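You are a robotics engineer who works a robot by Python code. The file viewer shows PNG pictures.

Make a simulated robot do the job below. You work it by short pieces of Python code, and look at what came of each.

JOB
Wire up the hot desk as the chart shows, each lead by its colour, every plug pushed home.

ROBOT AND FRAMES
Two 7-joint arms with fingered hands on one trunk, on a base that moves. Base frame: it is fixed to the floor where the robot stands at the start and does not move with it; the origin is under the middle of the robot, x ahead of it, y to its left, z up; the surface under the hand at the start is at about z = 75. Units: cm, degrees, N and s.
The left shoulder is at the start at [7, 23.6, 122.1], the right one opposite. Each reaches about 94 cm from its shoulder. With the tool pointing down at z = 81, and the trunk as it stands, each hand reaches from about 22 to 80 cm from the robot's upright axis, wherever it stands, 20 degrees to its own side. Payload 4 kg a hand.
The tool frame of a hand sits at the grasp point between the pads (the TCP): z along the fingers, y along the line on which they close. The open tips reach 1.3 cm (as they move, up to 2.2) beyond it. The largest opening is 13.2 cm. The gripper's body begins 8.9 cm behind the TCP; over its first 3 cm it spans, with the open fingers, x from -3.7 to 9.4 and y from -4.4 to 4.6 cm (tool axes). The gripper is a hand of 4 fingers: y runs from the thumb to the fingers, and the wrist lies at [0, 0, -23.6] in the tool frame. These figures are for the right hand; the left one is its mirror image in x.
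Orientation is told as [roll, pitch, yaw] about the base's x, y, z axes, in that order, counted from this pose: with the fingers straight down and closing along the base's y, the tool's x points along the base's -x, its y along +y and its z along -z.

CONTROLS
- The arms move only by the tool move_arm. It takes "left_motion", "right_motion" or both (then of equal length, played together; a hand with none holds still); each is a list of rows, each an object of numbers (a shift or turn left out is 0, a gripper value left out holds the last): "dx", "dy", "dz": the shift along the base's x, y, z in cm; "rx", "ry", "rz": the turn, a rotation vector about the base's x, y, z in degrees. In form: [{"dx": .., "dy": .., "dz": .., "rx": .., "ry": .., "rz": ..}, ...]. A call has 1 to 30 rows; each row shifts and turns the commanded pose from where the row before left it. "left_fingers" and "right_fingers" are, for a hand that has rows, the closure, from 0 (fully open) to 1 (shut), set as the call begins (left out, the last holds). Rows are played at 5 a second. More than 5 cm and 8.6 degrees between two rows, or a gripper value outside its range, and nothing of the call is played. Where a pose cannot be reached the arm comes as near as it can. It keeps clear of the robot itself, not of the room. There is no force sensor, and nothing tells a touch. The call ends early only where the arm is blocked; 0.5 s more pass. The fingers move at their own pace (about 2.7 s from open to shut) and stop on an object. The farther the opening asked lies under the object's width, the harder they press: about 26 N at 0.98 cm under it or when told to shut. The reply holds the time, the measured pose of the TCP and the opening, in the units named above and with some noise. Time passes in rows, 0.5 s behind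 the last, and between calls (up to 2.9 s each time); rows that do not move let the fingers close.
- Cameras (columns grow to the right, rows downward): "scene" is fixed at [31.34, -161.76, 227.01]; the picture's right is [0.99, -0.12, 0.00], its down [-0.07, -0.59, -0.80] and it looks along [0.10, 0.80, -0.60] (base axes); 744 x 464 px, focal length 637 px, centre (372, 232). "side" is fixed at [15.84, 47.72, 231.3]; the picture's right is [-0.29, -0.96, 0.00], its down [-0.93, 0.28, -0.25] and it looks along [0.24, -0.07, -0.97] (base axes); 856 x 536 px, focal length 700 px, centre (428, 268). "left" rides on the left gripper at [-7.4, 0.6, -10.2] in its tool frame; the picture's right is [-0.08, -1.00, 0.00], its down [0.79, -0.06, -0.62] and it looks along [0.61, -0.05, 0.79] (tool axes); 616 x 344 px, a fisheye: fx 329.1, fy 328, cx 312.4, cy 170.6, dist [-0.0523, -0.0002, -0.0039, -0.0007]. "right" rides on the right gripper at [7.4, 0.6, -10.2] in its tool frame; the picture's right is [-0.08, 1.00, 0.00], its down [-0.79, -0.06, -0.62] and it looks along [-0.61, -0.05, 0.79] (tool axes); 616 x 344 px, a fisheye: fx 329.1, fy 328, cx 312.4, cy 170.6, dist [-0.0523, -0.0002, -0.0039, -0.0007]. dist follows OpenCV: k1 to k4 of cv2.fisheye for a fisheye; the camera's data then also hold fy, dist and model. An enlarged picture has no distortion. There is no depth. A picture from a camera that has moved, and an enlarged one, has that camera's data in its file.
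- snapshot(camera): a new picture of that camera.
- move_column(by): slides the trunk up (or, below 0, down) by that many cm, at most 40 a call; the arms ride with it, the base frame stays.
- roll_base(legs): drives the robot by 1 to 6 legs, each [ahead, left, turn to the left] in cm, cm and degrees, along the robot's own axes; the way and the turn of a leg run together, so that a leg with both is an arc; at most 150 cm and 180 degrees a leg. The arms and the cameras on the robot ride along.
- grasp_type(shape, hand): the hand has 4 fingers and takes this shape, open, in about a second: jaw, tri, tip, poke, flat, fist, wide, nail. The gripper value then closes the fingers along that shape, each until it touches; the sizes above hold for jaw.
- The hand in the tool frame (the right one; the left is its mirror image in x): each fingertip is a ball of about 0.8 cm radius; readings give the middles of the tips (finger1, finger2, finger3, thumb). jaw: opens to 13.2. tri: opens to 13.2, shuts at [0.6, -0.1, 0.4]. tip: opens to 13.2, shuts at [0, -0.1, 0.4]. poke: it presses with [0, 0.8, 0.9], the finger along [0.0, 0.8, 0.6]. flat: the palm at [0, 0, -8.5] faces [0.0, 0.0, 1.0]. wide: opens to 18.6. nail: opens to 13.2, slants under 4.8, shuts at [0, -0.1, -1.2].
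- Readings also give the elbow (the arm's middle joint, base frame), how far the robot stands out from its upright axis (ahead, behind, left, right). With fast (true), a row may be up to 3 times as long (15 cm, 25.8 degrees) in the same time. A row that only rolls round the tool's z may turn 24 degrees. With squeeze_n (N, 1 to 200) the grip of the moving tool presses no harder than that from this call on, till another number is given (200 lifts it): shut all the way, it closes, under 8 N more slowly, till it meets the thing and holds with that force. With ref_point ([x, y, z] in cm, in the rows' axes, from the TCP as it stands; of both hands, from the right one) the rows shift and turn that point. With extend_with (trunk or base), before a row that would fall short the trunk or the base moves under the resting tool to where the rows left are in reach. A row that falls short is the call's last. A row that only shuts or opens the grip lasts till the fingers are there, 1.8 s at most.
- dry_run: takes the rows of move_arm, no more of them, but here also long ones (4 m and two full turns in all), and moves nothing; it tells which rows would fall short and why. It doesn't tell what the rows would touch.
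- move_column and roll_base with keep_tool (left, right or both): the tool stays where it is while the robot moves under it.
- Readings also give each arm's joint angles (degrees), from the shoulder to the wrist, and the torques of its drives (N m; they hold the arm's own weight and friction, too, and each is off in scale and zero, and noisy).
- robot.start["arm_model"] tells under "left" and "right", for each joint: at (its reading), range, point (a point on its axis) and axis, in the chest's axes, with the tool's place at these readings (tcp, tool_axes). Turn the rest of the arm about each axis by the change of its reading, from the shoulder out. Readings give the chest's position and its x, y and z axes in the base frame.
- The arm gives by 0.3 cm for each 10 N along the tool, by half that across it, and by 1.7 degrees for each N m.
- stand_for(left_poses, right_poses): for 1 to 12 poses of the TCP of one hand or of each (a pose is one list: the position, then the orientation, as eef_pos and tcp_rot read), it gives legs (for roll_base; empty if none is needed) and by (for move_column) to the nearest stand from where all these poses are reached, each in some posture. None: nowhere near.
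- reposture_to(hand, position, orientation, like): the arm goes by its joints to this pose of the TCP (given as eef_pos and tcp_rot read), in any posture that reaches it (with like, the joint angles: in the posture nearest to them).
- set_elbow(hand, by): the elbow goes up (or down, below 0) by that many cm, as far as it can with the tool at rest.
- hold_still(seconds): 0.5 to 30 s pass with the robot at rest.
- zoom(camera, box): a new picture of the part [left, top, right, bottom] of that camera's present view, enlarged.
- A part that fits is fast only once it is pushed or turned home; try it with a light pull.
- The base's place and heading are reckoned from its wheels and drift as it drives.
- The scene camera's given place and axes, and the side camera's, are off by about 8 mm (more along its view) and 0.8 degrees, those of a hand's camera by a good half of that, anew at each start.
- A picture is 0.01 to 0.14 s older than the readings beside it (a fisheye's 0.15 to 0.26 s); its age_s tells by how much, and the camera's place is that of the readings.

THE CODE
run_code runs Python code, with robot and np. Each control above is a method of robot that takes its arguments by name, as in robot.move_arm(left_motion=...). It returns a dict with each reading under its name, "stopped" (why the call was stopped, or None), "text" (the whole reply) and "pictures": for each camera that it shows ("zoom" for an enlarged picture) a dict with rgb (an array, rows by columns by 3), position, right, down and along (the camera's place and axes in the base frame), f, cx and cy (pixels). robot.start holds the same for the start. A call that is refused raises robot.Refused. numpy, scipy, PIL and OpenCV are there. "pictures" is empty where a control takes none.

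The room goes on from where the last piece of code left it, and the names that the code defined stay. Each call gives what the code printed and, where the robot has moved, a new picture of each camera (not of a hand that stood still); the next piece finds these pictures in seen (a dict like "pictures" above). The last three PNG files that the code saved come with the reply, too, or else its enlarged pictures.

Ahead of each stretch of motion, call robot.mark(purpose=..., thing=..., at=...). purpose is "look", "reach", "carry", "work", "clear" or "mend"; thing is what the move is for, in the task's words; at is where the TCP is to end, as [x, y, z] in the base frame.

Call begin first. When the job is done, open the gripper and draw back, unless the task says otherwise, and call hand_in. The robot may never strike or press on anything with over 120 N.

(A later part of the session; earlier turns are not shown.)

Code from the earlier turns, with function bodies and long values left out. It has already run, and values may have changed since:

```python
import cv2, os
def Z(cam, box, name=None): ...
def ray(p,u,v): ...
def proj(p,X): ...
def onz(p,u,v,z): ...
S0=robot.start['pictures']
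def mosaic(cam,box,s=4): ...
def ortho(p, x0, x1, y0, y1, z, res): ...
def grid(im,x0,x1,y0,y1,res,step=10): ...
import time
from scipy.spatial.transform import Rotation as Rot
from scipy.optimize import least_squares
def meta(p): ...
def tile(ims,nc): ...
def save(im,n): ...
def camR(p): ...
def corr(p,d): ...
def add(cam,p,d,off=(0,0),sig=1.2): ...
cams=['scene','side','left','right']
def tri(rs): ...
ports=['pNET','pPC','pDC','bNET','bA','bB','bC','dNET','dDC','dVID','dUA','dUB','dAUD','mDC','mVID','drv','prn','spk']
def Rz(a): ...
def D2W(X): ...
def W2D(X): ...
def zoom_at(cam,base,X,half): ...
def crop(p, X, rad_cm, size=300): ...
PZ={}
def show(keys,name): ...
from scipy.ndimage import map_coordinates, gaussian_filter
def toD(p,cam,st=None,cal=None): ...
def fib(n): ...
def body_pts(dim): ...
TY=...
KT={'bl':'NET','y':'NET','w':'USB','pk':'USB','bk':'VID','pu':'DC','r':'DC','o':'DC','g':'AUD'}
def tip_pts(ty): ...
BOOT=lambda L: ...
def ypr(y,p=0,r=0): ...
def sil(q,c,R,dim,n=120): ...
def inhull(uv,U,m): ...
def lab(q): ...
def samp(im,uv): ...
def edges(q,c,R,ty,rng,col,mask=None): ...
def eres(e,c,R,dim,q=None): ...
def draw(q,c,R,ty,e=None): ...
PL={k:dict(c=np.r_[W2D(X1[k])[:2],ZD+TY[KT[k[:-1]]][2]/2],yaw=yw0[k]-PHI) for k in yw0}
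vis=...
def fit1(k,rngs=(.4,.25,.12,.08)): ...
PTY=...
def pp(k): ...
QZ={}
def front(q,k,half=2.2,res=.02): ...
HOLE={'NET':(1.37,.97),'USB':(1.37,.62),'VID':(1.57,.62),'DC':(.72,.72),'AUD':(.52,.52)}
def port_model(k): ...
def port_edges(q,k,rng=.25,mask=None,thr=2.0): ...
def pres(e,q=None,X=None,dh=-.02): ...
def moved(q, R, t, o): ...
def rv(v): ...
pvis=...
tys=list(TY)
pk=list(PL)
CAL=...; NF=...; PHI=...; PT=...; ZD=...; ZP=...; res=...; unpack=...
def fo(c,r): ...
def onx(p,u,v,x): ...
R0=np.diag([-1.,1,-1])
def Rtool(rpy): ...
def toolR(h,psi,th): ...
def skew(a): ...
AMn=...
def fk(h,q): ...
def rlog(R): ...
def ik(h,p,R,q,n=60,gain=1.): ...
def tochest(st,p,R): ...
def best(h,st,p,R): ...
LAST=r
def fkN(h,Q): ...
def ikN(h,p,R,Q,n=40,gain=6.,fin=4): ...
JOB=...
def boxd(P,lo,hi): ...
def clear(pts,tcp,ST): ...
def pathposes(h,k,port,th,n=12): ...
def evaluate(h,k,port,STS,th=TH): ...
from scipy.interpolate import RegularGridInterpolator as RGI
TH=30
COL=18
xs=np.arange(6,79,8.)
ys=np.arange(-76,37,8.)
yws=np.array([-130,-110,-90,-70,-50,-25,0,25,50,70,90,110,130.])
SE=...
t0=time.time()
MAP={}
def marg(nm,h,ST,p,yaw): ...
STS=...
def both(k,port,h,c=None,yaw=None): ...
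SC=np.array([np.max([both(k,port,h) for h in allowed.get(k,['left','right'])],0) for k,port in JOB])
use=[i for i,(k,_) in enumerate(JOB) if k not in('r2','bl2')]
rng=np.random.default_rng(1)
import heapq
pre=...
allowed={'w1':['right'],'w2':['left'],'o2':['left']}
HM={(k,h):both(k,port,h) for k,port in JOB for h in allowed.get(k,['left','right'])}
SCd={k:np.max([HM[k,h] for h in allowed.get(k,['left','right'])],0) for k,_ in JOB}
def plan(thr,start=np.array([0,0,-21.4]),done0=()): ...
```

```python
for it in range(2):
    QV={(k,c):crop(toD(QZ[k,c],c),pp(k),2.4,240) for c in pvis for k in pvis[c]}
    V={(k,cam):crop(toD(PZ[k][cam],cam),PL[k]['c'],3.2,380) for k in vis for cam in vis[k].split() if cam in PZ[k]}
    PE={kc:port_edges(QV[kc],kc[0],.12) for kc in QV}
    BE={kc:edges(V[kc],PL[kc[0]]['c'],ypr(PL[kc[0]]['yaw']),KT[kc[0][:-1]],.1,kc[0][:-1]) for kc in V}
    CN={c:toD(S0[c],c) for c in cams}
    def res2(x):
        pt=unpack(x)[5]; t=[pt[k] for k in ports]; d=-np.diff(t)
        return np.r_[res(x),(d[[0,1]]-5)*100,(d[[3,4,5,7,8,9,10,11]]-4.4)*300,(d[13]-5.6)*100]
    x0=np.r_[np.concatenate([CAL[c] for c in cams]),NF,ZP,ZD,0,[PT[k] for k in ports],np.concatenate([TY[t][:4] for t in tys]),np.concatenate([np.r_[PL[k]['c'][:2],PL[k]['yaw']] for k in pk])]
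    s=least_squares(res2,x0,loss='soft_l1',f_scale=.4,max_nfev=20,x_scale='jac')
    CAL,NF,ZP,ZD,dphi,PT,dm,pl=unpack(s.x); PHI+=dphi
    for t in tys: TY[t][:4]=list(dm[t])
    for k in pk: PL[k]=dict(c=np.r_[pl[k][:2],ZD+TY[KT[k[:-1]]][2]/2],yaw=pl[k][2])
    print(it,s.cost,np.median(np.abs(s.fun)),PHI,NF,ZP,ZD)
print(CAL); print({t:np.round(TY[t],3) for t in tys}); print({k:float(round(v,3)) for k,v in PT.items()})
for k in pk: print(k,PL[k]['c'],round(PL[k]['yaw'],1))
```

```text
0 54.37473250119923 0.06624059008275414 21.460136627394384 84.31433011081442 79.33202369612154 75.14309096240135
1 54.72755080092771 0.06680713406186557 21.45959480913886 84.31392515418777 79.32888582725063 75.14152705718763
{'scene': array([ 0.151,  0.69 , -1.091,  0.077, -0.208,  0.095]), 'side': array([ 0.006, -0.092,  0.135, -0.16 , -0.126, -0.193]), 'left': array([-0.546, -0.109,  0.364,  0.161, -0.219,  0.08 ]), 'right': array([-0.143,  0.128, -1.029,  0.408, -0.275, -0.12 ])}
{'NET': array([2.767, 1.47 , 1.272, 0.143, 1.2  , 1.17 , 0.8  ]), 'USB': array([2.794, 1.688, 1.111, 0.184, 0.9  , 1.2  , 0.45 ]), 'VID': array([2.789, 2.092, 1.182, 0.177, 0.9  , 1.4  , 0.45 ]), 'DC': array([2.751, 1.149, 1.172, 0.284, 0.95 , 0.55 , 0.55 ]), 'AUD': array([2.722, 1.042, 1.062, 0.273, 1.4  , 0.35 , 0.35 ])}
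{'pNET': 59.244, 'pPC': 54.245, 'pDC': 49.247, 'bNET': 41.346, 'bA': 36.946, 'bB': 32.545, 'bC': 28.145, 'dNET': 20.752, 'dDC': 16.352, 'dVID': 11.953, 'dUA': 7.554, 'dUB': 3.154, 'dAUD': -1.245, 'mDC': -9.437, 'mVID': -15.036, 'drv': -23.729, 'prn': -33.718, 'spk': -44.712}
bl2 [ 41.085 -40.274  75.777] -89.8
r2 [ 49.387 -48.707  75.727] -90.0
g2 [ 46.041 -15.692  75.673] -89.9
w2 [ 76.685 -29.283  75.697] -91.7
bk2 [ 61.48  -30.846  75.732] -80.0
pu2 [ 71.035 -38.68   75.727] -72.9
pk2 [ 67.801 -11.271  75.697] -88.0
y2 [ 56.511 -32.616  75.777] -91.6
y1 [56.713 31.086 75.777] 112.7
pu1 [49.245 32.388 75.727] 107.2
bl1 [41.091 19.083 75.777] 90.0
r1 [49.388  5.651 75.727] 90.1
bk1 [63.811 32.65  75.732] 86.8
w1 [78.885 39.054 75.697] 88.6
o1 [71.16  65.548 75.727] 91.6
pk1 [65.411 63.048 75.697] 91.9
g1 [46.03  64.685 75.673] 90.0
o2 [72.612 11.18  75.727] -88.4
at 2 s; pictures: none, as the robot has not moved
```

```python
from scipy.spatial.transform import Slerp
STN=[Rz(-PHI),np.zeros(3)]      # base frame -> desk frame, refitted after each drive
def B2D(p): return STN[0]@np.asarray(p,float)+STN[1]
def D2B(p): return STN[0].T@(np.asarray(p,float)-STN[1])
def meas(h,r=None):
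    r=r or LAST; return np.array(r[h+'_eef_pos'],float),Rtool(r[h+'_tcp_rot'])
def measD(h): p,R=meas(h); return B2D(p),STN[0]@R
def rpy(R): return Rot.from_matrix(R@R0.T).as_euler('xyz',degrees=True)
CMD={h:meas(h) for h in('left','right')}
LOG=[]
def note(r,show=True):
    global LAST
    if 'clock' in r: LAST=r; LOG.append({k:v for k,v in r.items() if k not in('pictures','text')})
    if r.get('stopped'): print('STOPPED',r['stopped'])
    return r
def status(h):
    p,R=meas(h); pc,Rc=CMD[h]
    print(h,'t',LAST['clock'],'D',B2D(p),'meas-cmd(D)',STN[0]@(p-pc),np.degrees(STN[0]@rlog(R@Rc.T)).round(2),'w',LAST[h+'_grip_width'],'q',LAST[h+'_joint angles'],'chest z',LAST['chest position'][2])
def path(h,wps,v=4.2,w=7.5,blend=3.,n=None,start=None):
    # wps: list of (p,R) in the base frame; smooth path with rounded corners, eased at both ends
    P=[(start or CMD[h])]+list(wps); L=[max(np.linalg.norm(b[0]-a[0]),np.degrees(np.linalg.norm(rlog(b[1]@a[1].T)))*v/w,1e-4) for a,b in zip(P,P[1:])]
    cum=np.r_[0,np.cumsum(L)]; m=400; s=np.linspace(0,cum[-1],m)
    X=np.stack([np.interp(s,cum,[a[0][i] for a in P]) for i in range(3)],1); Q=Slerp(cum,Rot.from_matrix([a[1] for a in P]))(s).as_quat()
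    for i in range(1,m):
        if Q[i]@Q[i-1]<0: Q[i]*=-1
    if blend and len(P)>2:
        k=min(int(blend/cum[-1]*m),m//4)
        if k>1:
            A=np.c_[X,Q]; A=np.r_[2*A[0]-A[k:0:-1],A,2*A[-1]-A[-2:-k-2:-1]]; ker=np.ones(2*k+1)/(2*k+1)
            A=np.stack([np.convolve(A[:,i],ker,'valid') for i in range(7)],1); X,Q=A[:,:3],A[:,3:]
    if n is None: n=max(2,int(np.ceil(cum[-1]/v))+(2 if cum[-1]>v else 1))
    ramp=min(2.5,n/2); vel=np.minimum(1,np.minimum(np.arange(n)+.7,n-np.arange(n)-.3)/ramp); u=np.cumsum(vel)/vel.sum()*(m-1)
    A=np.stack([np.interp(u,np.arange(m),c) for c in np.c_[X,Q].T],1)
    out=[(a[:3],Rot.from_quat(a[3:]).as_matrix()) for a in A]; out[-1]=P[-1]; return out
def rows(h,poses,start=None):
    a=start or CMD[h]; o=[]
    for b in poses:
        d=b[0]-a[0]; r=np.degrees(rlog(b[1]@a[1].T)); a=b
        o.append(dict(zip(('dx','dy','dz','rx','ry','rz'),[round(float(x),4) for x in np.r_[d,r]])))
    return o
def toB(wps): return [(D2B(p),STN[0].T@R) for p,R in wps]
def go(h,wpsD,fingers=None,dry=False,check=True,sq=None,**kw):
    ps=path(h,toB(wpsD),**kw); rw=rows(h,ps)
    if dry or check:
        t=robot.dry_run(**{h+'_motion':rw[:30]})['text']
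        if dry or not t.startswith('every row'): print(len(rw),t); return None
    for i in range(0,len(rw),30):
        a={h+'_motion':rw[i:i+30]}
        if fingers is not None: a[h+'_fingers']=fingers
        if sq is not None: a['squeeze_n']=sq
        r=note(robot.move_arm(**a)); CMD[h]=ps[min(i+30,len(ps))-1]
        if r['stopped']: print(r['text']); CMD[h]=meas(h); break
    status(h); return r
def mark(p,thing,atD): robot.mark(purpose=p,thing=thing,at=[float(x) for x in D2B(atD).round(1)])
def stand():
    x,y,a=LAST['robot x, y, heading']; p=B2D([x,y,0]); return np.array([p[0],p[1],a+np.degrees(np.arctan2(STN[0][1,0],STN[0][0,0])),LAST['chest position'][2]-122.1])
def postures(h,st,p,R,n=60):
    lo,hi=AMn[h]['rg'].T; Q=np.r_[SE,np.random.default_rng(0).uniform(lo,hi,(n,7))]; pc,Rc=tochest(st,p,R)
    Q,e,m,pts=ikN(h,pc,Rc,Q,160,10); ok=e<.1; u={}
    for q,mm,pt in zip(Q[ok],m[ok],pts[ok]): u.setdefault(tuple(np.round(q/30)),(q.round(0),round(mm),(Rz(st[2])@pt[3]+[st[0],st[1],122.1+st[3]]).round(0)))
    return sorted(u.values(),key=lambda a:-a[1])
def jpath(h,st,q0,q1,n=7):
    for s in np.linspace(0,1,n):
        p,R,pts,ax=fk(h,np.array(q0)*(1-s)+np.array(q1)*s); o=np.array([st[0],st[1],122.1+st[3]]); f=lambda x:(Rz(st[2])@x+o).round(0)
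        print('   tcp',f(p),'z',(Rz(st[2])@R[:,2]).round(1),'wrist',f(pts[5]),'elbow',f(pts[3]))
st1=np.array([24,14,18,18.])
for nm,h,p,y in(('w1','right',PL['w1']['c']+[0,0,.7],88.6),('dUA','right',pp('dUA')-[2,0,0],0),('o1','left',PL['o1']['c']+[0,0,.7],91.6),('bB','left',pp('bB')-[2,0,0],0),('o2','left',PL['o2']['c']+[0,0,.7],-88),('dDC','left',pp('dDC')-[2,0,0],0),('ready','left',np.array([52,52,108.]),75)):
    print(nm,postures(h,st1,p,toolR(h,y,TH))[:3])
qr=postures('left',st1,np.array([52,52,108.]),toolR('left',75,TH))[0][0]
jpath('left',[0,0,-PHI,18],LAST['left_joint angles'],qr)
```

```text
w1 [(array([  56.,   -1., -103.,   33.,  -31.,    9.,  -35.]), 22, array([ 63.,   6., 120.])), (array([ 51.,  -2., -81.,  28., -39.,  -1., -56.]), 21, array([ 62.,   6., 119.])), (array([ 48.,  -3., -70.,  26., -41.,  -7., -65.]), 20, array([ 61.,   6., 118.]))]
dUA [(array([ 46.,  42., -91.,  90., -29., -54.,  38.]), 54, array([ 63., -20., 121.])), (array([ 37.,  42., -79.,  90., -26., -56.,  27.]), 54, array([ 61., -21., 118.])), (array([ 28.,  41., -67.,  90., -22., -58.,  15.]), 54, array([ 58., -21., 116.]))]
o1 [(array([ 36.,  19., -47.,  46., -25., -69.,  39.]), 42, array([ 41.,  54., 114.])), (array([ 32.,  18., -42.,  49., -13., -72.,  25.]), 41, array([ 39.,  53., 113.])), (array([ 44.,  19., -61.,  40., -43., -60.,  61.]), 38, array([ 44.,  54., 117.]))]
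bB [(array([ 50.,  13., -90.,  64., -28., -38.,   6.]), 36, array([ 47.,  51., 118.])), (array([ 43.,  13., -78.,  64., -26., -42.,  -7.]), 36, array([ 45.,  51., 116.])), (array([ 30.,  10., -56.,  65., -18., -49., -34.]), 33, array([ 40.,  47., 111.]))]
o2 [(array([  55.,  -10., -107.,   38.,  -41.,   12.,  -58.]), 13, array([ 51.,  38., 120.])), (array([ 52., -10., -98.,  35., -45.,   7., -66.]), 13, array([ 51.,  38., 119.])), (array([  54.,  -10., -104.,   37.,  -42.,   11.,  -60.]), 13, array([ 51.,  38., 120.]))]
dDC [(array([ 42.,  -7., -82.,  51., -21., -48.,  -5.]), 16, array([ 47.,  39., 115.])), (array([ 30.,  -9., -64.,  53.,  -2., -53., -40.]), 14, array([ 43.,  36., 112.]))]
ready [(array([ 121.,   19., -138.,  142.,  -74.,  -13.,  170.]), 2, array([ 49.,  56., 155.]))]
   tcp [ 53.  15. 128.] z [ 0. -0. -1.] wrist [ 53.  15. 151.] elbow [ 32.  36. 165.]
   tcp [ 52.  25. 123.] z [ 0.  -0.2 -1. ] wrist [ 51.  29. 146.] elbow [ 27.  47. 157.]
   tcp [ 48.  20. 114.] z [-0.  -0.4 -0.9] wrist [ 49.  30. 135.] elbow [ 28.  51. 145.]
   tcp [ 42.   8. 108.] z [-0.2 -0.5 -0.9] wrist [ 47.  19. 129.] elbow [ 35.  48. 136.]
   tcp [ 36.   0. 106.] z [-0.3 -0.3 -0.9] wrist [ 42.   8. 128.] elbow [ 44.  38. 135.]
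   tcp [ 35.   2. 104.] z [-0.1 -0.  -1. ] wrist [ 37.   3. 128.] elbow [ 49.  27. 143.]
   tcp [ 46.  12. 108.] z [ 0.4  0.3 -0.9] wrist [ 36.   5. 129.] elbow [ 46.  17. 156.]
at 2 s; pictures: none, as the robot has not moved
```

```python
o=postures('left',st1,np.array([60,52,94.]),toolR('left',80,TH)); print(o[:5])
for q in o[:1]+[(np.array([36,25,-50,80,-30,-60,50]),)]:
    print(q[0]); jpath('left',[0,0,-PHI,18],LAST['left_joint angles'],q[0],9)
print(postures('right',st1,PL['w1']['c']+[0,-4,9],toolR('right',88.6,TH))[:3])
```

```text
[(array([  94.,   17., -134.,  109.,  -75.,  -23.,  157.]), 9, array([ 53.,  57., 140.])), (array([  13.,   33.,  -45.,  115.,   10., -109.,    5.]), 6, array([ 26.,  57., 111.])), (array([   8.,   27.,  -34.,  115.,   -9., -109.,   14.]), 6, array([ 25.,  54., 109.])), (array([  15.,   34.,  -49.,  114.,   16., -109.,    2.]), 6, array([ 27.,  58., 112.])), (array([  15.,   34.,  -49.,  114.,   16., -109.,    2.]), 6, array([ 27.,  58., 112.]))]
[  94.   17. -134.  109.  -75.  -23.  157.]
   tcp [ 53.  15. 128.] z [ 0. -0. -1.] wrist [ 53.  15. 151.] elbow [ 32.  36. 165.]
   tcp [ 55.  25. 124.] z [ 0.1 -0.1 -1. ] wrist [ 54.  28. 147.] elbow [ 29.  45. 160.]
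   tcp [ 54.  28. 116.] z [ 0.  -0.3 -1. ] wrist [ 53.  34. 139.] elbow [ 28.  50. 151.]
   tcp [ 51.  24. 106.] z [-0.1 -0.4 -0.9] wrist [ 52.  33. 128.] elbow [ 30.  51. 141.]
   tcp [47. 16. 99.] z [-0.2 -0.4 -0.9] wrist [ 51.  25. 120.] elbow [ 34.  48. 134.]
   tcp [42.  8. 94.] z [-0.3 -0.3 -0.9] wrist [ 49.  14. 116.] elbow [ 40.  41. 130.]
   tcp [40.  3. 92.] z [-0.3 -0.1 -1. ] wrist [ 46.   5. 114.] elbow [ 45.  33. 130.]
   tcp [42.  3. 91.] z [-0.   0.2 -1. ] wrist [ 43.  -0. 114.] elbow [ 49.  23. 134.]
   tcp [52.  6. 94.] z [ 0.4  0.3 -0.9] wrist [ 43.  -2. 115.] elbow [ 49.  14. 140.]
[ 36  25 -50  80 -30 -60  50]
   tcp [ 53.  15. 128.] z [ 0. -0. -1.] wrist [ 53.  15. 151.] elbow [ 32.  36. 165.]
   tcp [ 61.  20. 127.] z [ 0.2 -0.2 -1. ] wrist [ 56.  24. 150.] elbow [ 31.  43. 160.]
   tcp [ 67.  24. 124.] z [ 0.4 -0.3 -0.9] wrist [ 58.  31. 145.] elbow [ 30.  48. 152.]
   tcp [ 71.  28. 118.] z [ 0.5 -0.3 -0.8] wrist [ 59.  35. 137.] elbow [ 30.  50. 144.]
   tcp [ 74.  27. 110.] z [ 0.6 -0.3 -0.8] wrist [ 60.  34. 128.] elbow [ 31.  50. 135.]
   tcp [ 75.  23. 102.] z [ 0.6 -0.2 -0.8] wrist [ 61.  29. 120.] elbow [ 33.  46. 127.]
   tcp [75. 14. 95.] z [ 0.6 -0.2 -0.8] wrist [ 61.  19. 113.] elbow [ 35.  40. 121.]
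   tcp [73.  2. 91.] z [ 0.6 -0.2 -0.8] wrist [ 59.   7. 110.] elbow [ 37.  33. 117.]
   tcp [ 69. -11.  91.] z [ 0.6 -0.2 -0.8] wrist [ 56.  -7. 110.] elbow [ 39.  23. 115.]
[(array([ 62.,  17., -97.,  66., -38.,  -4., -30.]), 40, array([ 68.,  -4., 124.])), (array([ 53.,  17., -79.,  63., -46., -12., -42.]), 38, array([ 66.,  -5., 120.])), (array([ 49.,  16., -71.,  62., -50., -16., -47.]), 34, array([ 65.,  -5., 119.]))]
at 2 s; pictures: none, as the robot has not moved
```

```python
st0=np.array([0,0,-PHI,18.])
pR=B2D([46,27,98]); RR=toolR('left',35-PHI,22)
o=postures('left',st0,pR,RR); print(o[:5])
jpath('left',st0,LAST['left_joint angles'],o[0][0],9)
```

```text
[(array([  97.,   41., -127.,  122.,  -69.,  -32.,  114.]), 15, array([ 48.,  29., 142.])), (array([  -5.,   15.,   -8.,  125.,   -8., -103.,  -36.]), 12, array([ 18.,  27., 106.])), (array([  -2.,   24.,  -19.,  125.,   15., -103.,  -45.]), 12, array([ 21.,  31., 108.])), (array([  -2.,   26.,  -21.,  125.,   19., -103.,  -47.]), 12, array([ 22.,  32., 108.]))]
   tcp [ 53.  15. 128.] z [ 0. -0. -1.] wrist [ 53.  15. 151.] elbow [ 32.  36. 165.]
   tcp [ 55.  24. 125.] z [ 0.1 -0.1 -1. ] wrist [ 53.  26. 149.] elbow [ 29.  44. 161.]
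   tcp [ 55.  29. 119.] z [ 0.1 -0.2 -1. ] wrist [ 52.  33. 142.] elbow [ 27.  49. 154.]
   tcp [ 53.  28. 111.] z [ 0.1 -0.2 -1. ] wrist [ 51.  34. 134.] elbow [ 27.  51. 147.]
   tcp [ 51.  22. 104.] z [ 0.  -0.3 -1. ] wrist [ 50.  29. 127.] elbow [ 30.  51. 140.]
   tcp [ 49.  15. 100.] z [-0.  -0.3 -1. ] wrist [ 49.  21. 122.] elbow [ 35.  47. 135.]
   tcp [47.  9. 97.] z [ 0.  -0.2 -1. ] wrist [ 47.  14. 120.] elbow [ 41.  42. 134.]
   tcp [48.  7. 96.] z [ 0.1 -0.  -1. ] wrist [ 45.   8. 119.] elbow [ 46.  35. 136.]
   tcp [53.  9. 98.] z [ 0.4  0.1 -0.9] wrist [ 44.   6. 120.] elbow [ 48.  29. 142.]
at 2 s; pictures: none, as the robot has not moved
```

```python
def repose(h,pD,RD,like):
    p,R=D2B(pD),STN[0].T@RD
    r=note(robot.reposture_to(hand=h,position=[float(x) for x in p],orientation=[float(x) for x in rpy(R)],like=[float(x) for x in like]))
    CMD[h]=(p,R); status(h); return r
def resync():
    for h in CMD: CMD[h]=meas(h)
def roll_to(n,t,a,**kw):
    # one leg; the way and the turn run together
    s=stand(); d=Rz(-s[2])@np.array([n-s[0],t-s[1],0]); da=a-s[2]; r=np.radians(da)
    if abs(r)>1e-4: d=Rz(-da/2)@d*(r/2)/np.sin(r/2)
    r=note(robot.roll_base(legs=[[float(d[0]),float(d[1]),float(da)]],**kw)); resync(); print('stand',stand(),'t',LAST['clock']); return r
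pR=B2D([45,28,93]); RR=toolR('left',35-PHI,15)
o=postures('left',st0,pR,RR); print(o[0])
robot.mark(purpose='reach',thing='white lead',at=[float(x) for x in D2B(PL['w1']['c']).round(1)])
r=note(robot.move_column(by=18)); resync(); print(stand())
repose('left',pR,RR,o[0][0])
print(LAST['text'])
```

```text
(array([  86.,   48., -119.,  115.,  -64.,  -30.,  100.]), 20, array([ 47.,  33., 137.]))
[  0.142  -0.185 -21.46   17.82 ]
left t 10.3 D [52.139  9.525 93.09 ] meas-cmd(D) [ 0.015 -0.07   0.09 ] [-0.12  0.07 -0.13] w 13.18 q [85.9, 49.1, -117.7, 117.6, -66.2, -31.0, 101.4] chest z 139.75
clock: 10.3
left_eef_pos: [45.04, 27.94, 93.09]
left_tcp_rot: [0.1, 14.9, -145.1]
left_grip_width: 13.18
left_shape: tip
left_fingertips: [[-2.32, 10.19, -1.13], [-0.01, 7.4, 0.47], [2.37, 10.24, -1.24], [-0.01, -7.64, 0.44]]
left_joint angles: [85.9, 49.1, -117.7, 117.6, -66.2, -31.0, 101.4]
left_joint torques: [23.08, 0.9, 10.0, 0.87, -0.18, -0.23, 0.03]
left_elbow: [31.65, 48.17, 136.45]
right_eef_pos: [55.59, -6.08, 129.01]
right_tcp_rot: [-0.1, 0.1, 0.0]
right_grip_width: 13.2
right_shape: tip
right_fingertips: [[2.28, 10.11, -1.22], [-0.02, 7.37, 0.52], [-2.3, 10.13, -1.17], [-0.01, -7.62, 0.38]]
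right_joint angles: [126.6, 11.9, -110.4, 82.0, -84.2, 36.8, 65.5]
right_joint torques: [20.29, 2.09, 5.84, -5.66, -0.01, -0.03, -0.13]
right_elbow: [35.44, -27.95, 159.25]
trunk travel left (down, up): [-88.0, 6.0]
robot x, y, heading: [0.2, -0.12, -0.0]
stands out: [61.0, 28.8, 55.9, 35.3]
chest position: [0.51, 0.07, 139.75]
chest axes: [[1.0, 0.0, -0.0037], [0.0, 1.0, -0.001], [0.0037, 0.001, 1.0]]
at 10 s; pictures: scene, right, left, side
```

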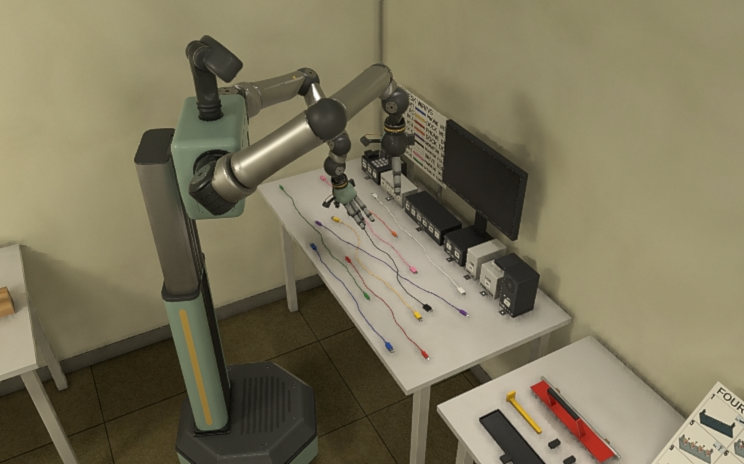

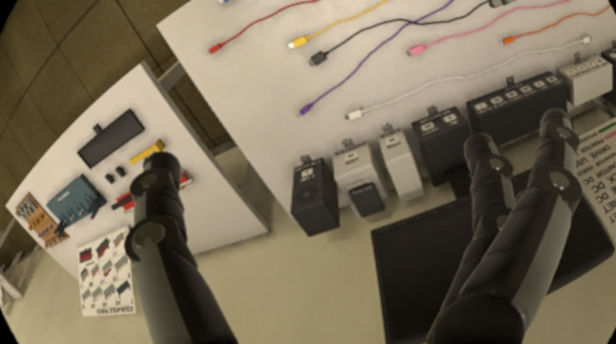

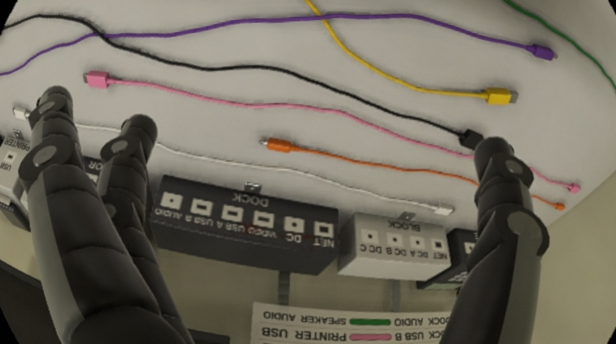

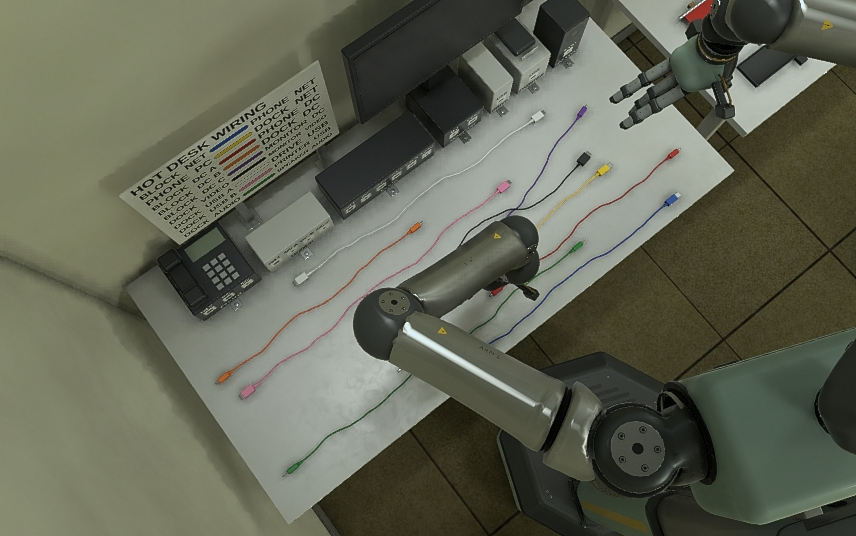

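```python
s0D=toD(meta(S0['side']),'side'); c0D=toD(meta(S0['scene']),'scene')
def xl(a,b):
    (o1,d1),(o2,d2)=a,b; s=np.linalg.solve(np.c_[d1[:2],-d2[:2]],o2[:2]-o1[:2]); return o1+s[0]*d1
print(xl(ray(s0D,2,257),ray(c0D,381,20)),xl(ray(s0D,90,293),ray(c0D,381,110)))
# store of hand-camera views: nominal camera, station, edges
VIEWS=[]; STS_=[dict(x=np.zeros(3),R=STN[0].copy(),t=STN[1].copy())]
def hcam(h): return robot.snapshot(camera=h)['pictures'][h]
def cD_(p,cam): return toD(p,cam,STN)
def zoomD(cam,base,X,rad):
    q=cD_(base,cam); H,W=S0[cam]['rgb'].shape[:2]
    uv=proj(q,X+rad*fib(60)); l,t=uv.min(0); r,b=uv.max(0); c=proj(q,X)
    if not(-10<c[0]<W+10 and -10<c[1]<H+10): return None
    hw=max(r-l,b-t)/2; hh=hw
    if cam in('side','scene'): hw=max(hw*W/H,W/14); hh=hw*H/W
    hh=min(hh,H/2); hw=min(hw,W/2)
    cu=np.clip((l+r)/2,hw,W-hw); cv=np.clip((t+b)/2,hh,H-hh)
    return robot.zoom(camera=cam,box=[float(cu-hw),float(cv-hh),float(cu+hw),float(cv+hh)])['pictures']['zoom']
def grab(h,pks,plugs=()):
    base=hcam(h); v=dict(h=h,st=len(STS_)-1,base=base,z={},tcp=meas(h),t=LAST['clock'],plug={k:dict(PL[k]) for k in plugs})
    for k in pks: v['z'][k]=zoomD(h,base,pp(k),2.6)
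    for k in plugs: v['z'][k]=zoomD(h,base,PL[k]['c'],3.0)
    v['z']={k:z for k,z in v['z'].items() if z is not None}
    return v
def show_view(v,name='a.png',nc=6):
    ims=[]
    for k,z in v['z'].items():
        q=cD_(z,v['h'])
        if k in PT: ims.append(front(q,k,2.2,.0147))
        else: ims.append(draw(crop(q,PL[k]['c'],3.0,300),PL[k]['c'],ypr(PL[k]['yaw']),KT[k[:-1]]))
    save(tile(ims,nc),name)
v1=grab('left',['bNET','bA','bB','bC','dNET','dDC','dVID','dUA','dUB','dAUD','drv'],['o2','pk2','y1','pu1','w1','o1'])
v2=grab('right',['spk','prn','drv','mVID','mDC','dUB','dUA','dVID','dDC','dNET','bC','bB'],['r2','y2','bk2','pu2','w2','pk2'])
show_view(v1,'a.png'); show_view(v2,'b.png')
```

```text
[103.49   78.35  112.153] [103.443  77.791  80.184]
at 10 s; pictures: a.png, b.png
```

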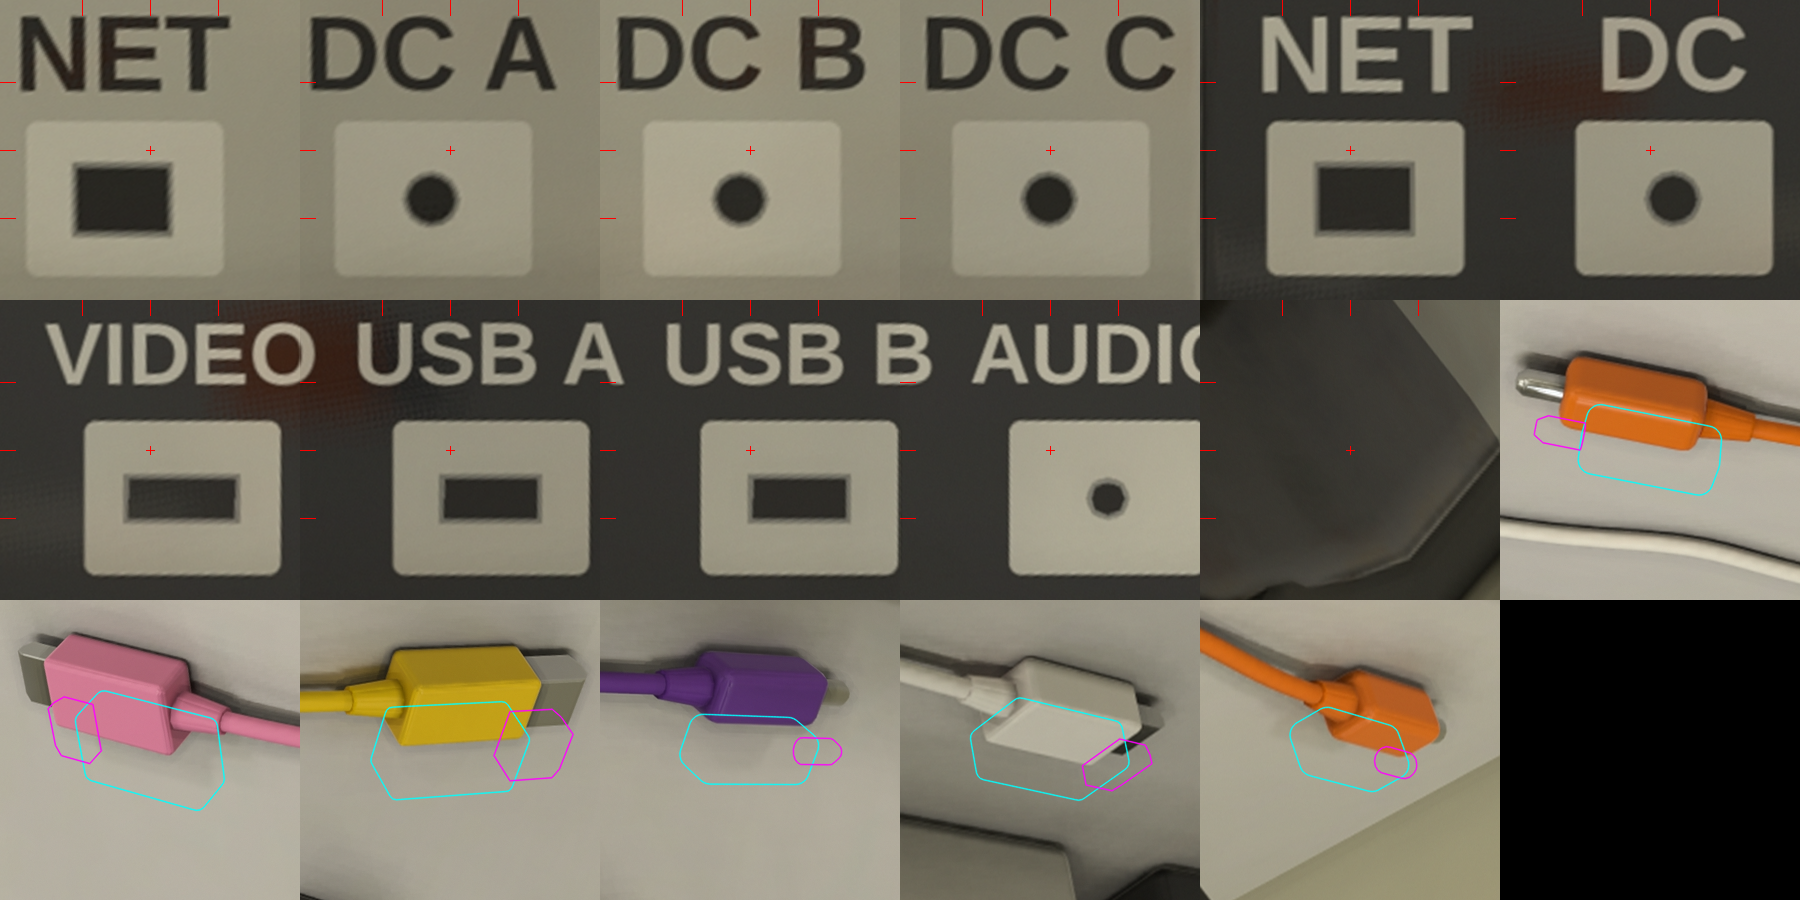

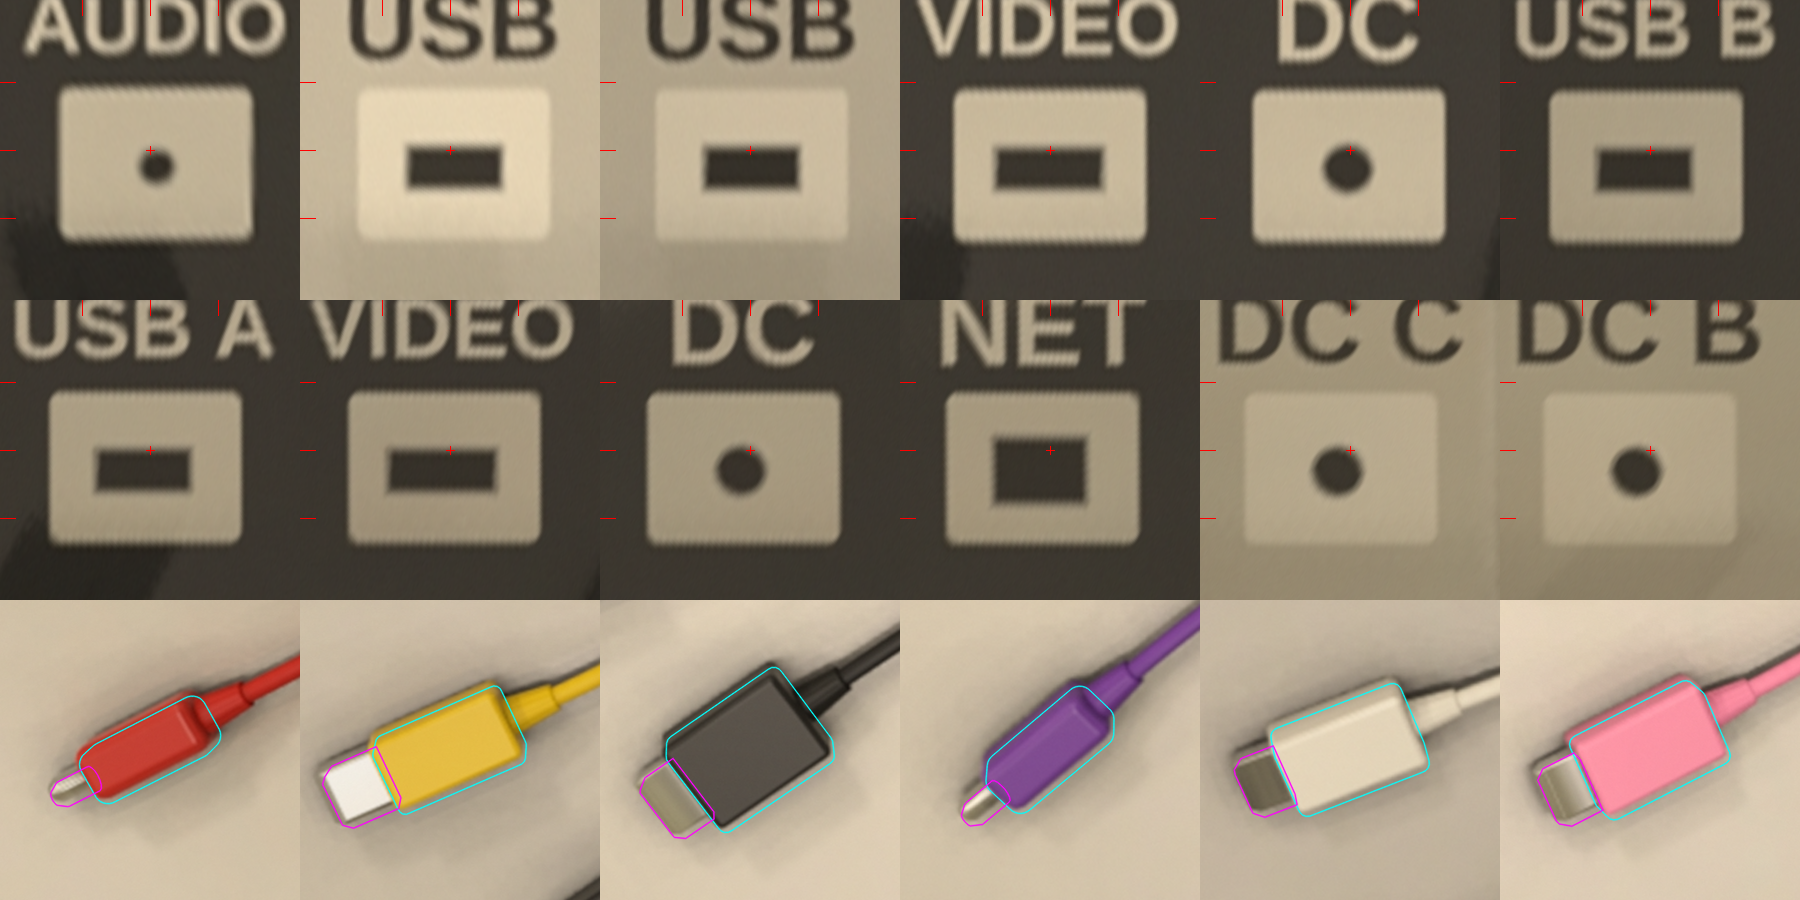

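```python
def tmpl(k,res):
    a=np.arange(-1.7,1.701,res); b=np.arange(-1.35,1.351,res); tt,zz=np.meshgrid(a,b); w,h=HOLE[PTY[k]]
    T=np.where((abs(tt)<1.4)&(abs(zz)<1.1),1.,.65 if k[0]=='b' or k in('drv','prn') else 0.)
    T[(np.hypot(tt,zz)<w/2) if PTY[k] in('DC','AUD') else (abs(tt)<w/2)&(abs(zz)<h/2)]=0
    return gaussian_filter(T,1).astype(np.float32)
def coarse(q,k,half=3.2,res=.04):
    a=np.arange(-half,half+1e-6,res); tt,zz=np.meshgrid(-a,-a)
    uv=proj(q,pp(k)+np.stack([0*tt,tt,zz],-1)).astype(np.float32)
    im=cv2.remap(q['rgb'].mean(2).astype(np.float32),uv[...,0],uv[...,1],cv2.INTER_LINEAR); T=tmpl(k,res)
    M=cv2.matchTemplate(im,T,cv2.TM_CCOEFF_NORMED); i,j=np.unravel_index(M.argmax(),M.shape)
    return M.max(),pp(k)+[0,half-(j+(T.shape[1]-1)/2)*res,half-(i+(T.shape[0]-1)/2)*res]
def mv(q,x,o):
    r=moved(q,rv(x[3:6]),x[:3],o)
    if 'rgb' in q: r['rgb']=q['rgb']
    return r
def locate(v,do_coarse=True,masks=None,verbose=True,prior=(.6,.7)):
    h=v['h']; Q={k:cD_(z,h) for k,z in v['z'].items()}; q0=cD_(meta(v['base']),h); o=q0['position']; x=np.zeros(6)
    w0=1/np.r_[[prior[0]]*3,[prior[1]]*3]; use=[k for k in Q if k in PT]
    if do_coarse:
        cs={k:coarse(Q[k],k) for k in use}; cs={k:c for k,c in cs.items() if c[0]>.72}
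        if cs:
            x=least_squares(lambda x:np.concatenate([(proj(mv(meta(Q[k]),x,o),pp(k))-proj(Q[k],c[1]))/Q[k]['f']*np.linalg.norm(pp(k)-o)/.04 for k,c in cs.items()]+[x*w0]),x,loss='soft_l1').x
    for rg in(.25,.12,.06):
        E=[];B=[]
        for k in Q:
            q=mv(Q[k],x,o)
            if k in PT:
                e=port_edges(crop(q,pp(k),2.3,300),k,rg); 
                if len(e['P'])>=8: E.append(e)
            elif k in v['plug']:
                c,y=v['plug'][k]['c'],v['plug'][k]['yaw']; e=edges(crop(q,c,3.,360),c,ypr(y),KT[k[:-1]],rg*1.3,k[:-1]); e['k']=k; B.append(e)
        Rx=rv(x[3:]); px=o+x[:3]
        def f(y):
            R=rv(y[3:])@Rx.T; t=o+y[:3]-px
            r=[pres(e,moved(e['q'],R,t,px))/.04 for e in E]+[eres(e,v['plug'][e['k']]['c'],ypr(v['plug'][e['k']]['yaw']),TY[KT[e['k'][:-1]]],moved(e['q'],R,t,px))/.12 for e in B]
            return np.concatenate(r+[y*w0*.3])
        s=least_squares(f,x,loss='cauchy',f_scale=.4); x=s.x
    v['pose']=(o+x[:3],rv(x[3:])@camR(q0)); v['info']=s.jac.T@s.jac; v['x']=x; v['o']=o; v['Q']={k:mv(Q[k],x,o) for k in Q}
    if verbose: print(h,'dev',x,'sd',np.sqrt(np.diag(np.linalg.inv(v['info']))),'med',np.median(abs(s.fun)).round(2),{e['k']:(len(e['E']),float(np.median(abs(pres(e))).round(3))) for e in E})
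    return v
def stn_of(i,x0,xs):
    # station transform: common tilt/height x0, own x,y,heading
    S=STS_[i]; R=rv([x0[0],x0[1],0])@Rz(xs[2])@S['R']; c=S.get('c',np.zeros(3))
    return [R,S['R']@c+S['t']+[xs[0],xs[1],x0[2]]-R@c]
X0_=np.zeros(3); NOISE=np.r_[[.05]*3,[.08]*3]
def handeye(verbose=True):
    global X0_
    ns=len(STS_); Ws=[np.linalg.cholesky(np.linalg.inv(np.linalg.inv(v['info'])+np.diag(NOISE**2))).T for v in VIEWS]
    def dev(v,x):
        q=toD(meta(v['base']),v['h'],stn_of(v['st'],x[12:15],x[15+3*v['st']:18+3*v['st']]),cal=x[:6] if v['h']=='left' else x[6:12])
        return np.r_[v['pose'][0]-q['position'],np.degrees(rlog(v['pose'][1]@camR(q).T))]
    def f(x):
        r=[W@dev(v,x) for v,W in zip(VIEWS,Ws)]; sg=np.array([.35,.35,.55,.3,.3,.3])
        return np.concatenate(r+[x[:6]/sg,x[6:12]/sg,x[12:15]/[.15,.15,.6],x[15:]/1.5])
    x=np.r_[CAL['left'],CAL['right'],X0_,np.concatenate([S['x'] for S in STS_])]
    s=least_squares(f,x,loss='soft_l1',f_scale=2); x=s.x; sd=np.sqrt(np.diag(np.linalg.inv(s.jac.T@s.jac)))
    CAL['left'],CAL['right'],X0_=x[:6],x[6:12],x[12:15]
    for i,S in enumerate(STS_): S['x']=x[15+3*i:18+3*i]
    STN[:]=stn_of(ns-1,X0_,STS_[-1]['x'])
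    if verbose:
        print('L',x[:6],'sd',sd[:3],'\nR',x[6:12],'sd',sd[6:9],'\ntilt,z',X0_,'sd',sd[12:15],'station',STS_[-1]['x'])
        for v in VIEWS[-(verbose if verbose is not True else 8):]: print('  ',v['h'],v['st'],v['t'],dev(v,x))
v0r=dict(h='right',st=0,base=S0['right'],t=0,z={**{k:QZ[k,'right'] for k in pvis['right']},**{k:PZ[k]['right'] for k in vis if 'right' in vis[k]}},plug={k:dict(PL[k]) for k in vis if 'right' in vis[k]})
lp=['y1','pu1','bl1','r1','g2']
v0l=dict(h='left',st=0,base=S0['left'],t=0,z={**{k:QZ[k,'left'] for k in pvis['left']},**{k:PZ[k]['left'] for k in lp}},plug={k:dict(PL[k]) for k in lp})
v1['z'].pop('drv')
for v in(v0r,v0l,v1,v2): VIEWS.append(locate(v))
handeye()
```

```text
right dev [-0.002 -0.005 -0.003  0.003 -0.002  0.003] sd [0.04  0.025 0.036 0.02  0.052 0.012] med 0.07 {'bC': (48, 0.011), 'dNET': (48, 0.013), 'dDC': (48, 0.013), 'dVID': (48, 0.01), 'dUA': (48, 0.008), 'drv': (48, 0.006), 'prn': (48, 0.004), 'spk': (48, 0.015)}
left dev [-0.026  0.005 -0.006 -0.008 -0.029 -0.009] sd [0.053 0.031 0.015 0.039 0.063 0.014] med 0.09 {'pPC': (48, 0.004), 'pDC': (48, 0.004), 'bNET': (48, 0.005), 'bA': (48, 0.008), 'bB': (48, 0.009), 'bC': (48, 0.008)}
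left dev [ 1.166  0.638  0.107  0.007  0.031 -0.023] sd [0.02  0.025 0.023 0.02  0.033 0.026] med 0.09 {'bNET': (48, 0.009), 'bA': (48, 0.007), 'bB': (48, 0.007), 'bC': (48, 0.007), 'dNET': (48, 0.015), 'dDC': (48, 0.013), 'dVID': (48, 0.005), 'dUA': (48, 0.004), 'dUB': (48, 0.008), 'dAUD': (48, 0.011)}
right dev [ 0.106 -0.023  0.023  0.047 -0.021 -0.008] sd [0.098 0.037 0.069 0.025 0.093 0.013] med 0.1 {'spk': (47, 0.015), 'prn': (48, 0.007), 'drv': (48, 0.006), 'mVID': (48, 0.011), 'mDC': (48, 0.013), 'dUB': (48, 0.011), 'dUA': (48, 0.008), 'dVID': (48, 0.007), 'dDC': (48, 0.007), 'dNET': (48, 0.008), 'bC': (48, 0.007), 'bB': (48, 0.006)}
L [-0.261  0.202  0.951  0.189 -0.066 -0.063] sd [0.057 0.235 0.233] 
R [-0.5   -0.287 -1.059  0.356 -0.125 -0.28 ] sd [0.077 0.198 0.301] 
tilt,z [0.031 0.01  0.246] sd [0.06  0.061 0.324] station [ 0.571  0.395 -0.225]
   right 0 0 [-0.037  0.001  0.002 -0.025  0.043  0.01 ]
   left 0 0 [-0.005  0.007  0.021 -0.    -0.022  0.009]
   left 0 10.3 [ 0.012  0.    -0.023  0.006 -0.003 -0.006]
   right 0 10.3 [ 0.068 -0.007  0.027  0.019  0.024 -0.001]
at 10 s; pictures: none, as the robot has not moved
```

```python
STS=np.array([[n,t,a] for n in(22,24,26,28,30,32) for t in range(4,24,2) for a in(0,5,10,15,20,25)],float)
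el=STS[:,1]+31.65*np.sin(np.radians(STS[:,2]))+48.2*np.cos(np.radians(STS[:,2]))+7.7
a,b,c=both('w1','dUA','right'),both('o1','bB','left'),both('o2','dDC','left')
sc=np.where(el<74.5,np.minimum(np.minimum(a,b),c),-9)
for i in np.argsort(-sc)[:8]: print(STS[i],a[i].round(),b[i].round(),c[i].round(),el[i].round(1))
```

```text
[32. 10. 20.] 27.0 28.0 28.0 73.8
[32.  8. 25.] 25.0 29.0 25.0 72.8
[32.  6. 25.] 22.0 29.0 27.0 70.8
[32. 12. 15.] 21.0 27.0 29.0 74.4
[30. 10. 20.] 21.0 26.0 26.0 73.8
[30.  8. 25.] 24.0 29.0 21.0 72.8
[32.  8. 20.] 21.0 28.0 30.0 71.8
[30. 12. 15.] 20.0 28.0 28.0 74.4
at 10 s; pictures: none, as the robot has not moved
```

```python
def new_station():
    x,y,a=LAST['robot x, y, heading']; c=np.array([x,y,0.]); Rt=rv([X0_[0],X0_[1],0]); R=Rt.T@STN[0]
    STS_.append(dict(x=np.zeros(3),R=R,t=B2D(c)-[0,0,X0_[2]]-R@c,c=c))
robot.mark(purpose='reach',thing='white lead',at=[float(x) for x in D2B(PL['w1']['c']).round(1)])
r=roll_to(30,10,20); new_station(); print(r['text'])
```

```text
stand [29.939 10.219 21.116 17.62 ] t 13.3
clock: 13.3
left_eef_pos: [37.8, 70.84, 92.9]
left_tcp_rot: [0.1, 14.8, -102.5]
left_grip_width: 13.18
left_shape: tip
left_fingertips: [[-2.32, 10.19, -1.13], [-0.01, 7.4, 0.47], [2.37, 10.24, -1.24], [-0.01, -7.64, 0.44]]
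left_joint angles: [85.9, 49.0, -117.7, 117.5, -66.2, -30.9, 101.4]
left_joint torques: [23.49, 1.33, 9.42, 0.95, -0.21, -0.29, 0.03]
left_elbow: [14.66, 76.82, 136.65]
right_eef_pos: [68.66, 53.17, 128.91]
right_tcp_rot: [-0.2, 0.3, 42.6]
right_grip_width: 13.2
right_shape: tip
right_fingertips: [[2.28, 10.11, -1.22], [-0.02, 7.37, 0.52], [-2.3, 10.13, -1.17], [-0.01, -7.62, 0.38]]
right_joint angles: [126.6, 11.8, -110.4, 81.9, -84.2, 36.9, 65.4]
right_joint torques: [21.02, 2.87, 5.96, -5.57, -0.14, -0.15, -0.09]
right_elbow: [68.68, 23.5, 159.62]
trunk travel left (down, up): [-87.7, 6.3]
robot x, y, heading: [23.66, 19.98, 42.8]
stands out: [61.1, 28.8, 56.0, 35.2]
chest position: [23.99, 20.35, 139.72]
chest axes: [[0.7354, 0.6776, -0.0046], [-0.6776, 0.7354, -0.0016], [0.0023, 0.0043, 1.0]]
at 13 s; pictures: scene, right, left, side
```

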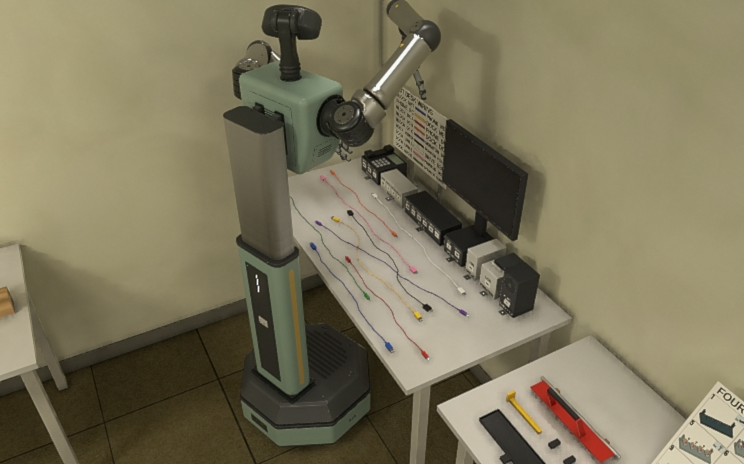

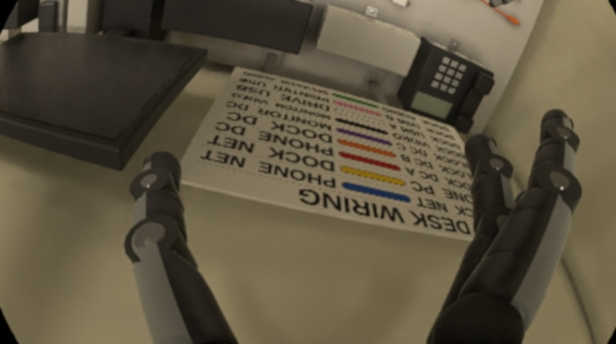

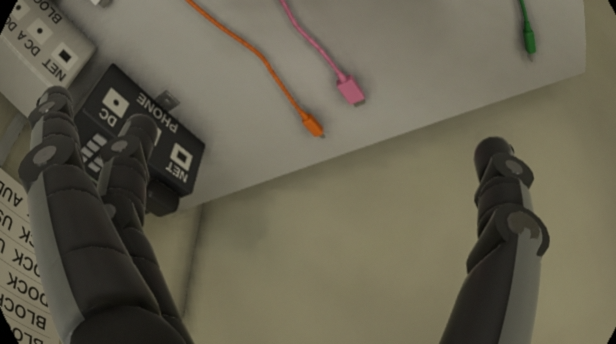

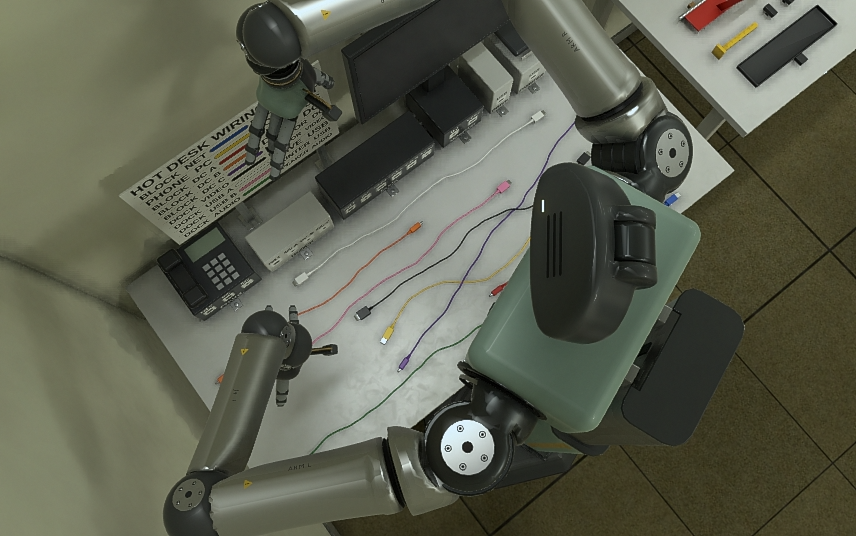

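```python
v=grab('left',['pNET','pDC','bNET','bA'],['o1','pk1','g1']); locate(v); VIEWS.append(v)
def show_loc(v,name='a.png',nc=6):
    ims=[]
    for k,q in v['Q'].items():
        if k in PT: ims.append(front(q,k,2.2,.0147))
        else: c,y=v['plug'][k]['c'],v['plug'][k]['yaw']; ims.append(draw(crop(q,c,3.0,300),c,ypr(y),KT[k[:-1]]))
    save(tile(ims,nc),name)
show_loc(v); handeye(); print(stand())
pH=PL['w1']['c']+[-1,-3.5,7.5]; RH=toolR('right',PL['w1']['yaw'],TH)
print(postures('right',stand(),pH,RH)[:3])
p0,R0_=measD('right'); print(p0)
go('right',[(np.array([76,29,105.]),toolR('right',62,18)),(pH,RH)],dry=True)
```

```text
left dev [ 0.342 -0.33   0.08   0.02  -0.104 -0.842] sd [0.039 0.046 0.025 0.067 0.063 0.05 ] med 0.11 {'pNET': (44, 0.009), 'pDC': (47, 0.008), 'bNET': (42, 0.006), 'bA': (48, 0.009)}
L [-0.27   0.209  0.95   0.175 -0.046 -0.12 ] sd [0.056 0.234 0.233] 
R [-0.486 -0.273 -1.043  0.339 -0.109 -0.331] sd [0.076 0.197 0.3  ] 
tilt,z [0.056 0.017 0.266] sd [0.054 0.055 0.323] station [-0.189  0.135 -0.878]
   right 0 0 [-0.036 -0.002  0.002 -0.025  0.043  0.011]
   left 0 0 [-0.01   0.013 -0.002 -0.048 -0.037  0.004]
   left 0 10.3 [ 0.008 -0.    -0.047  0.009  0.012 -0.005]
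   right 0 10.3 [ 0.066 -0.003  0.027  0.019  0.024  0.   ]
   left 1 13.3 [-0.013  0.008  0.043 -0.    -0.077 -0.014]
[29.75  10.354 20.237 17.62 ]
[(array([ 53.,  17., -86.,  72., -40., -18., -32.]), 40, array([ 72.,  -7., 119.])), (array([ 58.,  16., -95.,  73., -37., -14., -26.]), 39, array([ 74.,  -6., 121.])), (array([ 46.,  16., -75.,  71., -45., -23., -40.]), 39, array([ 70.,  -7., 117.]))]
[ 84.08   23.611 129.173]
14 every row is in reach
right fingertips at the last pose, as now bent (base frame): [[49.8, 55.2, 82.9], [51.4, 58.9, 82.6], [48.4, 59.0, 85.2], [65.4, 64.3, 82.7]]
at 13 s; pictures: scene, side, a.png
```

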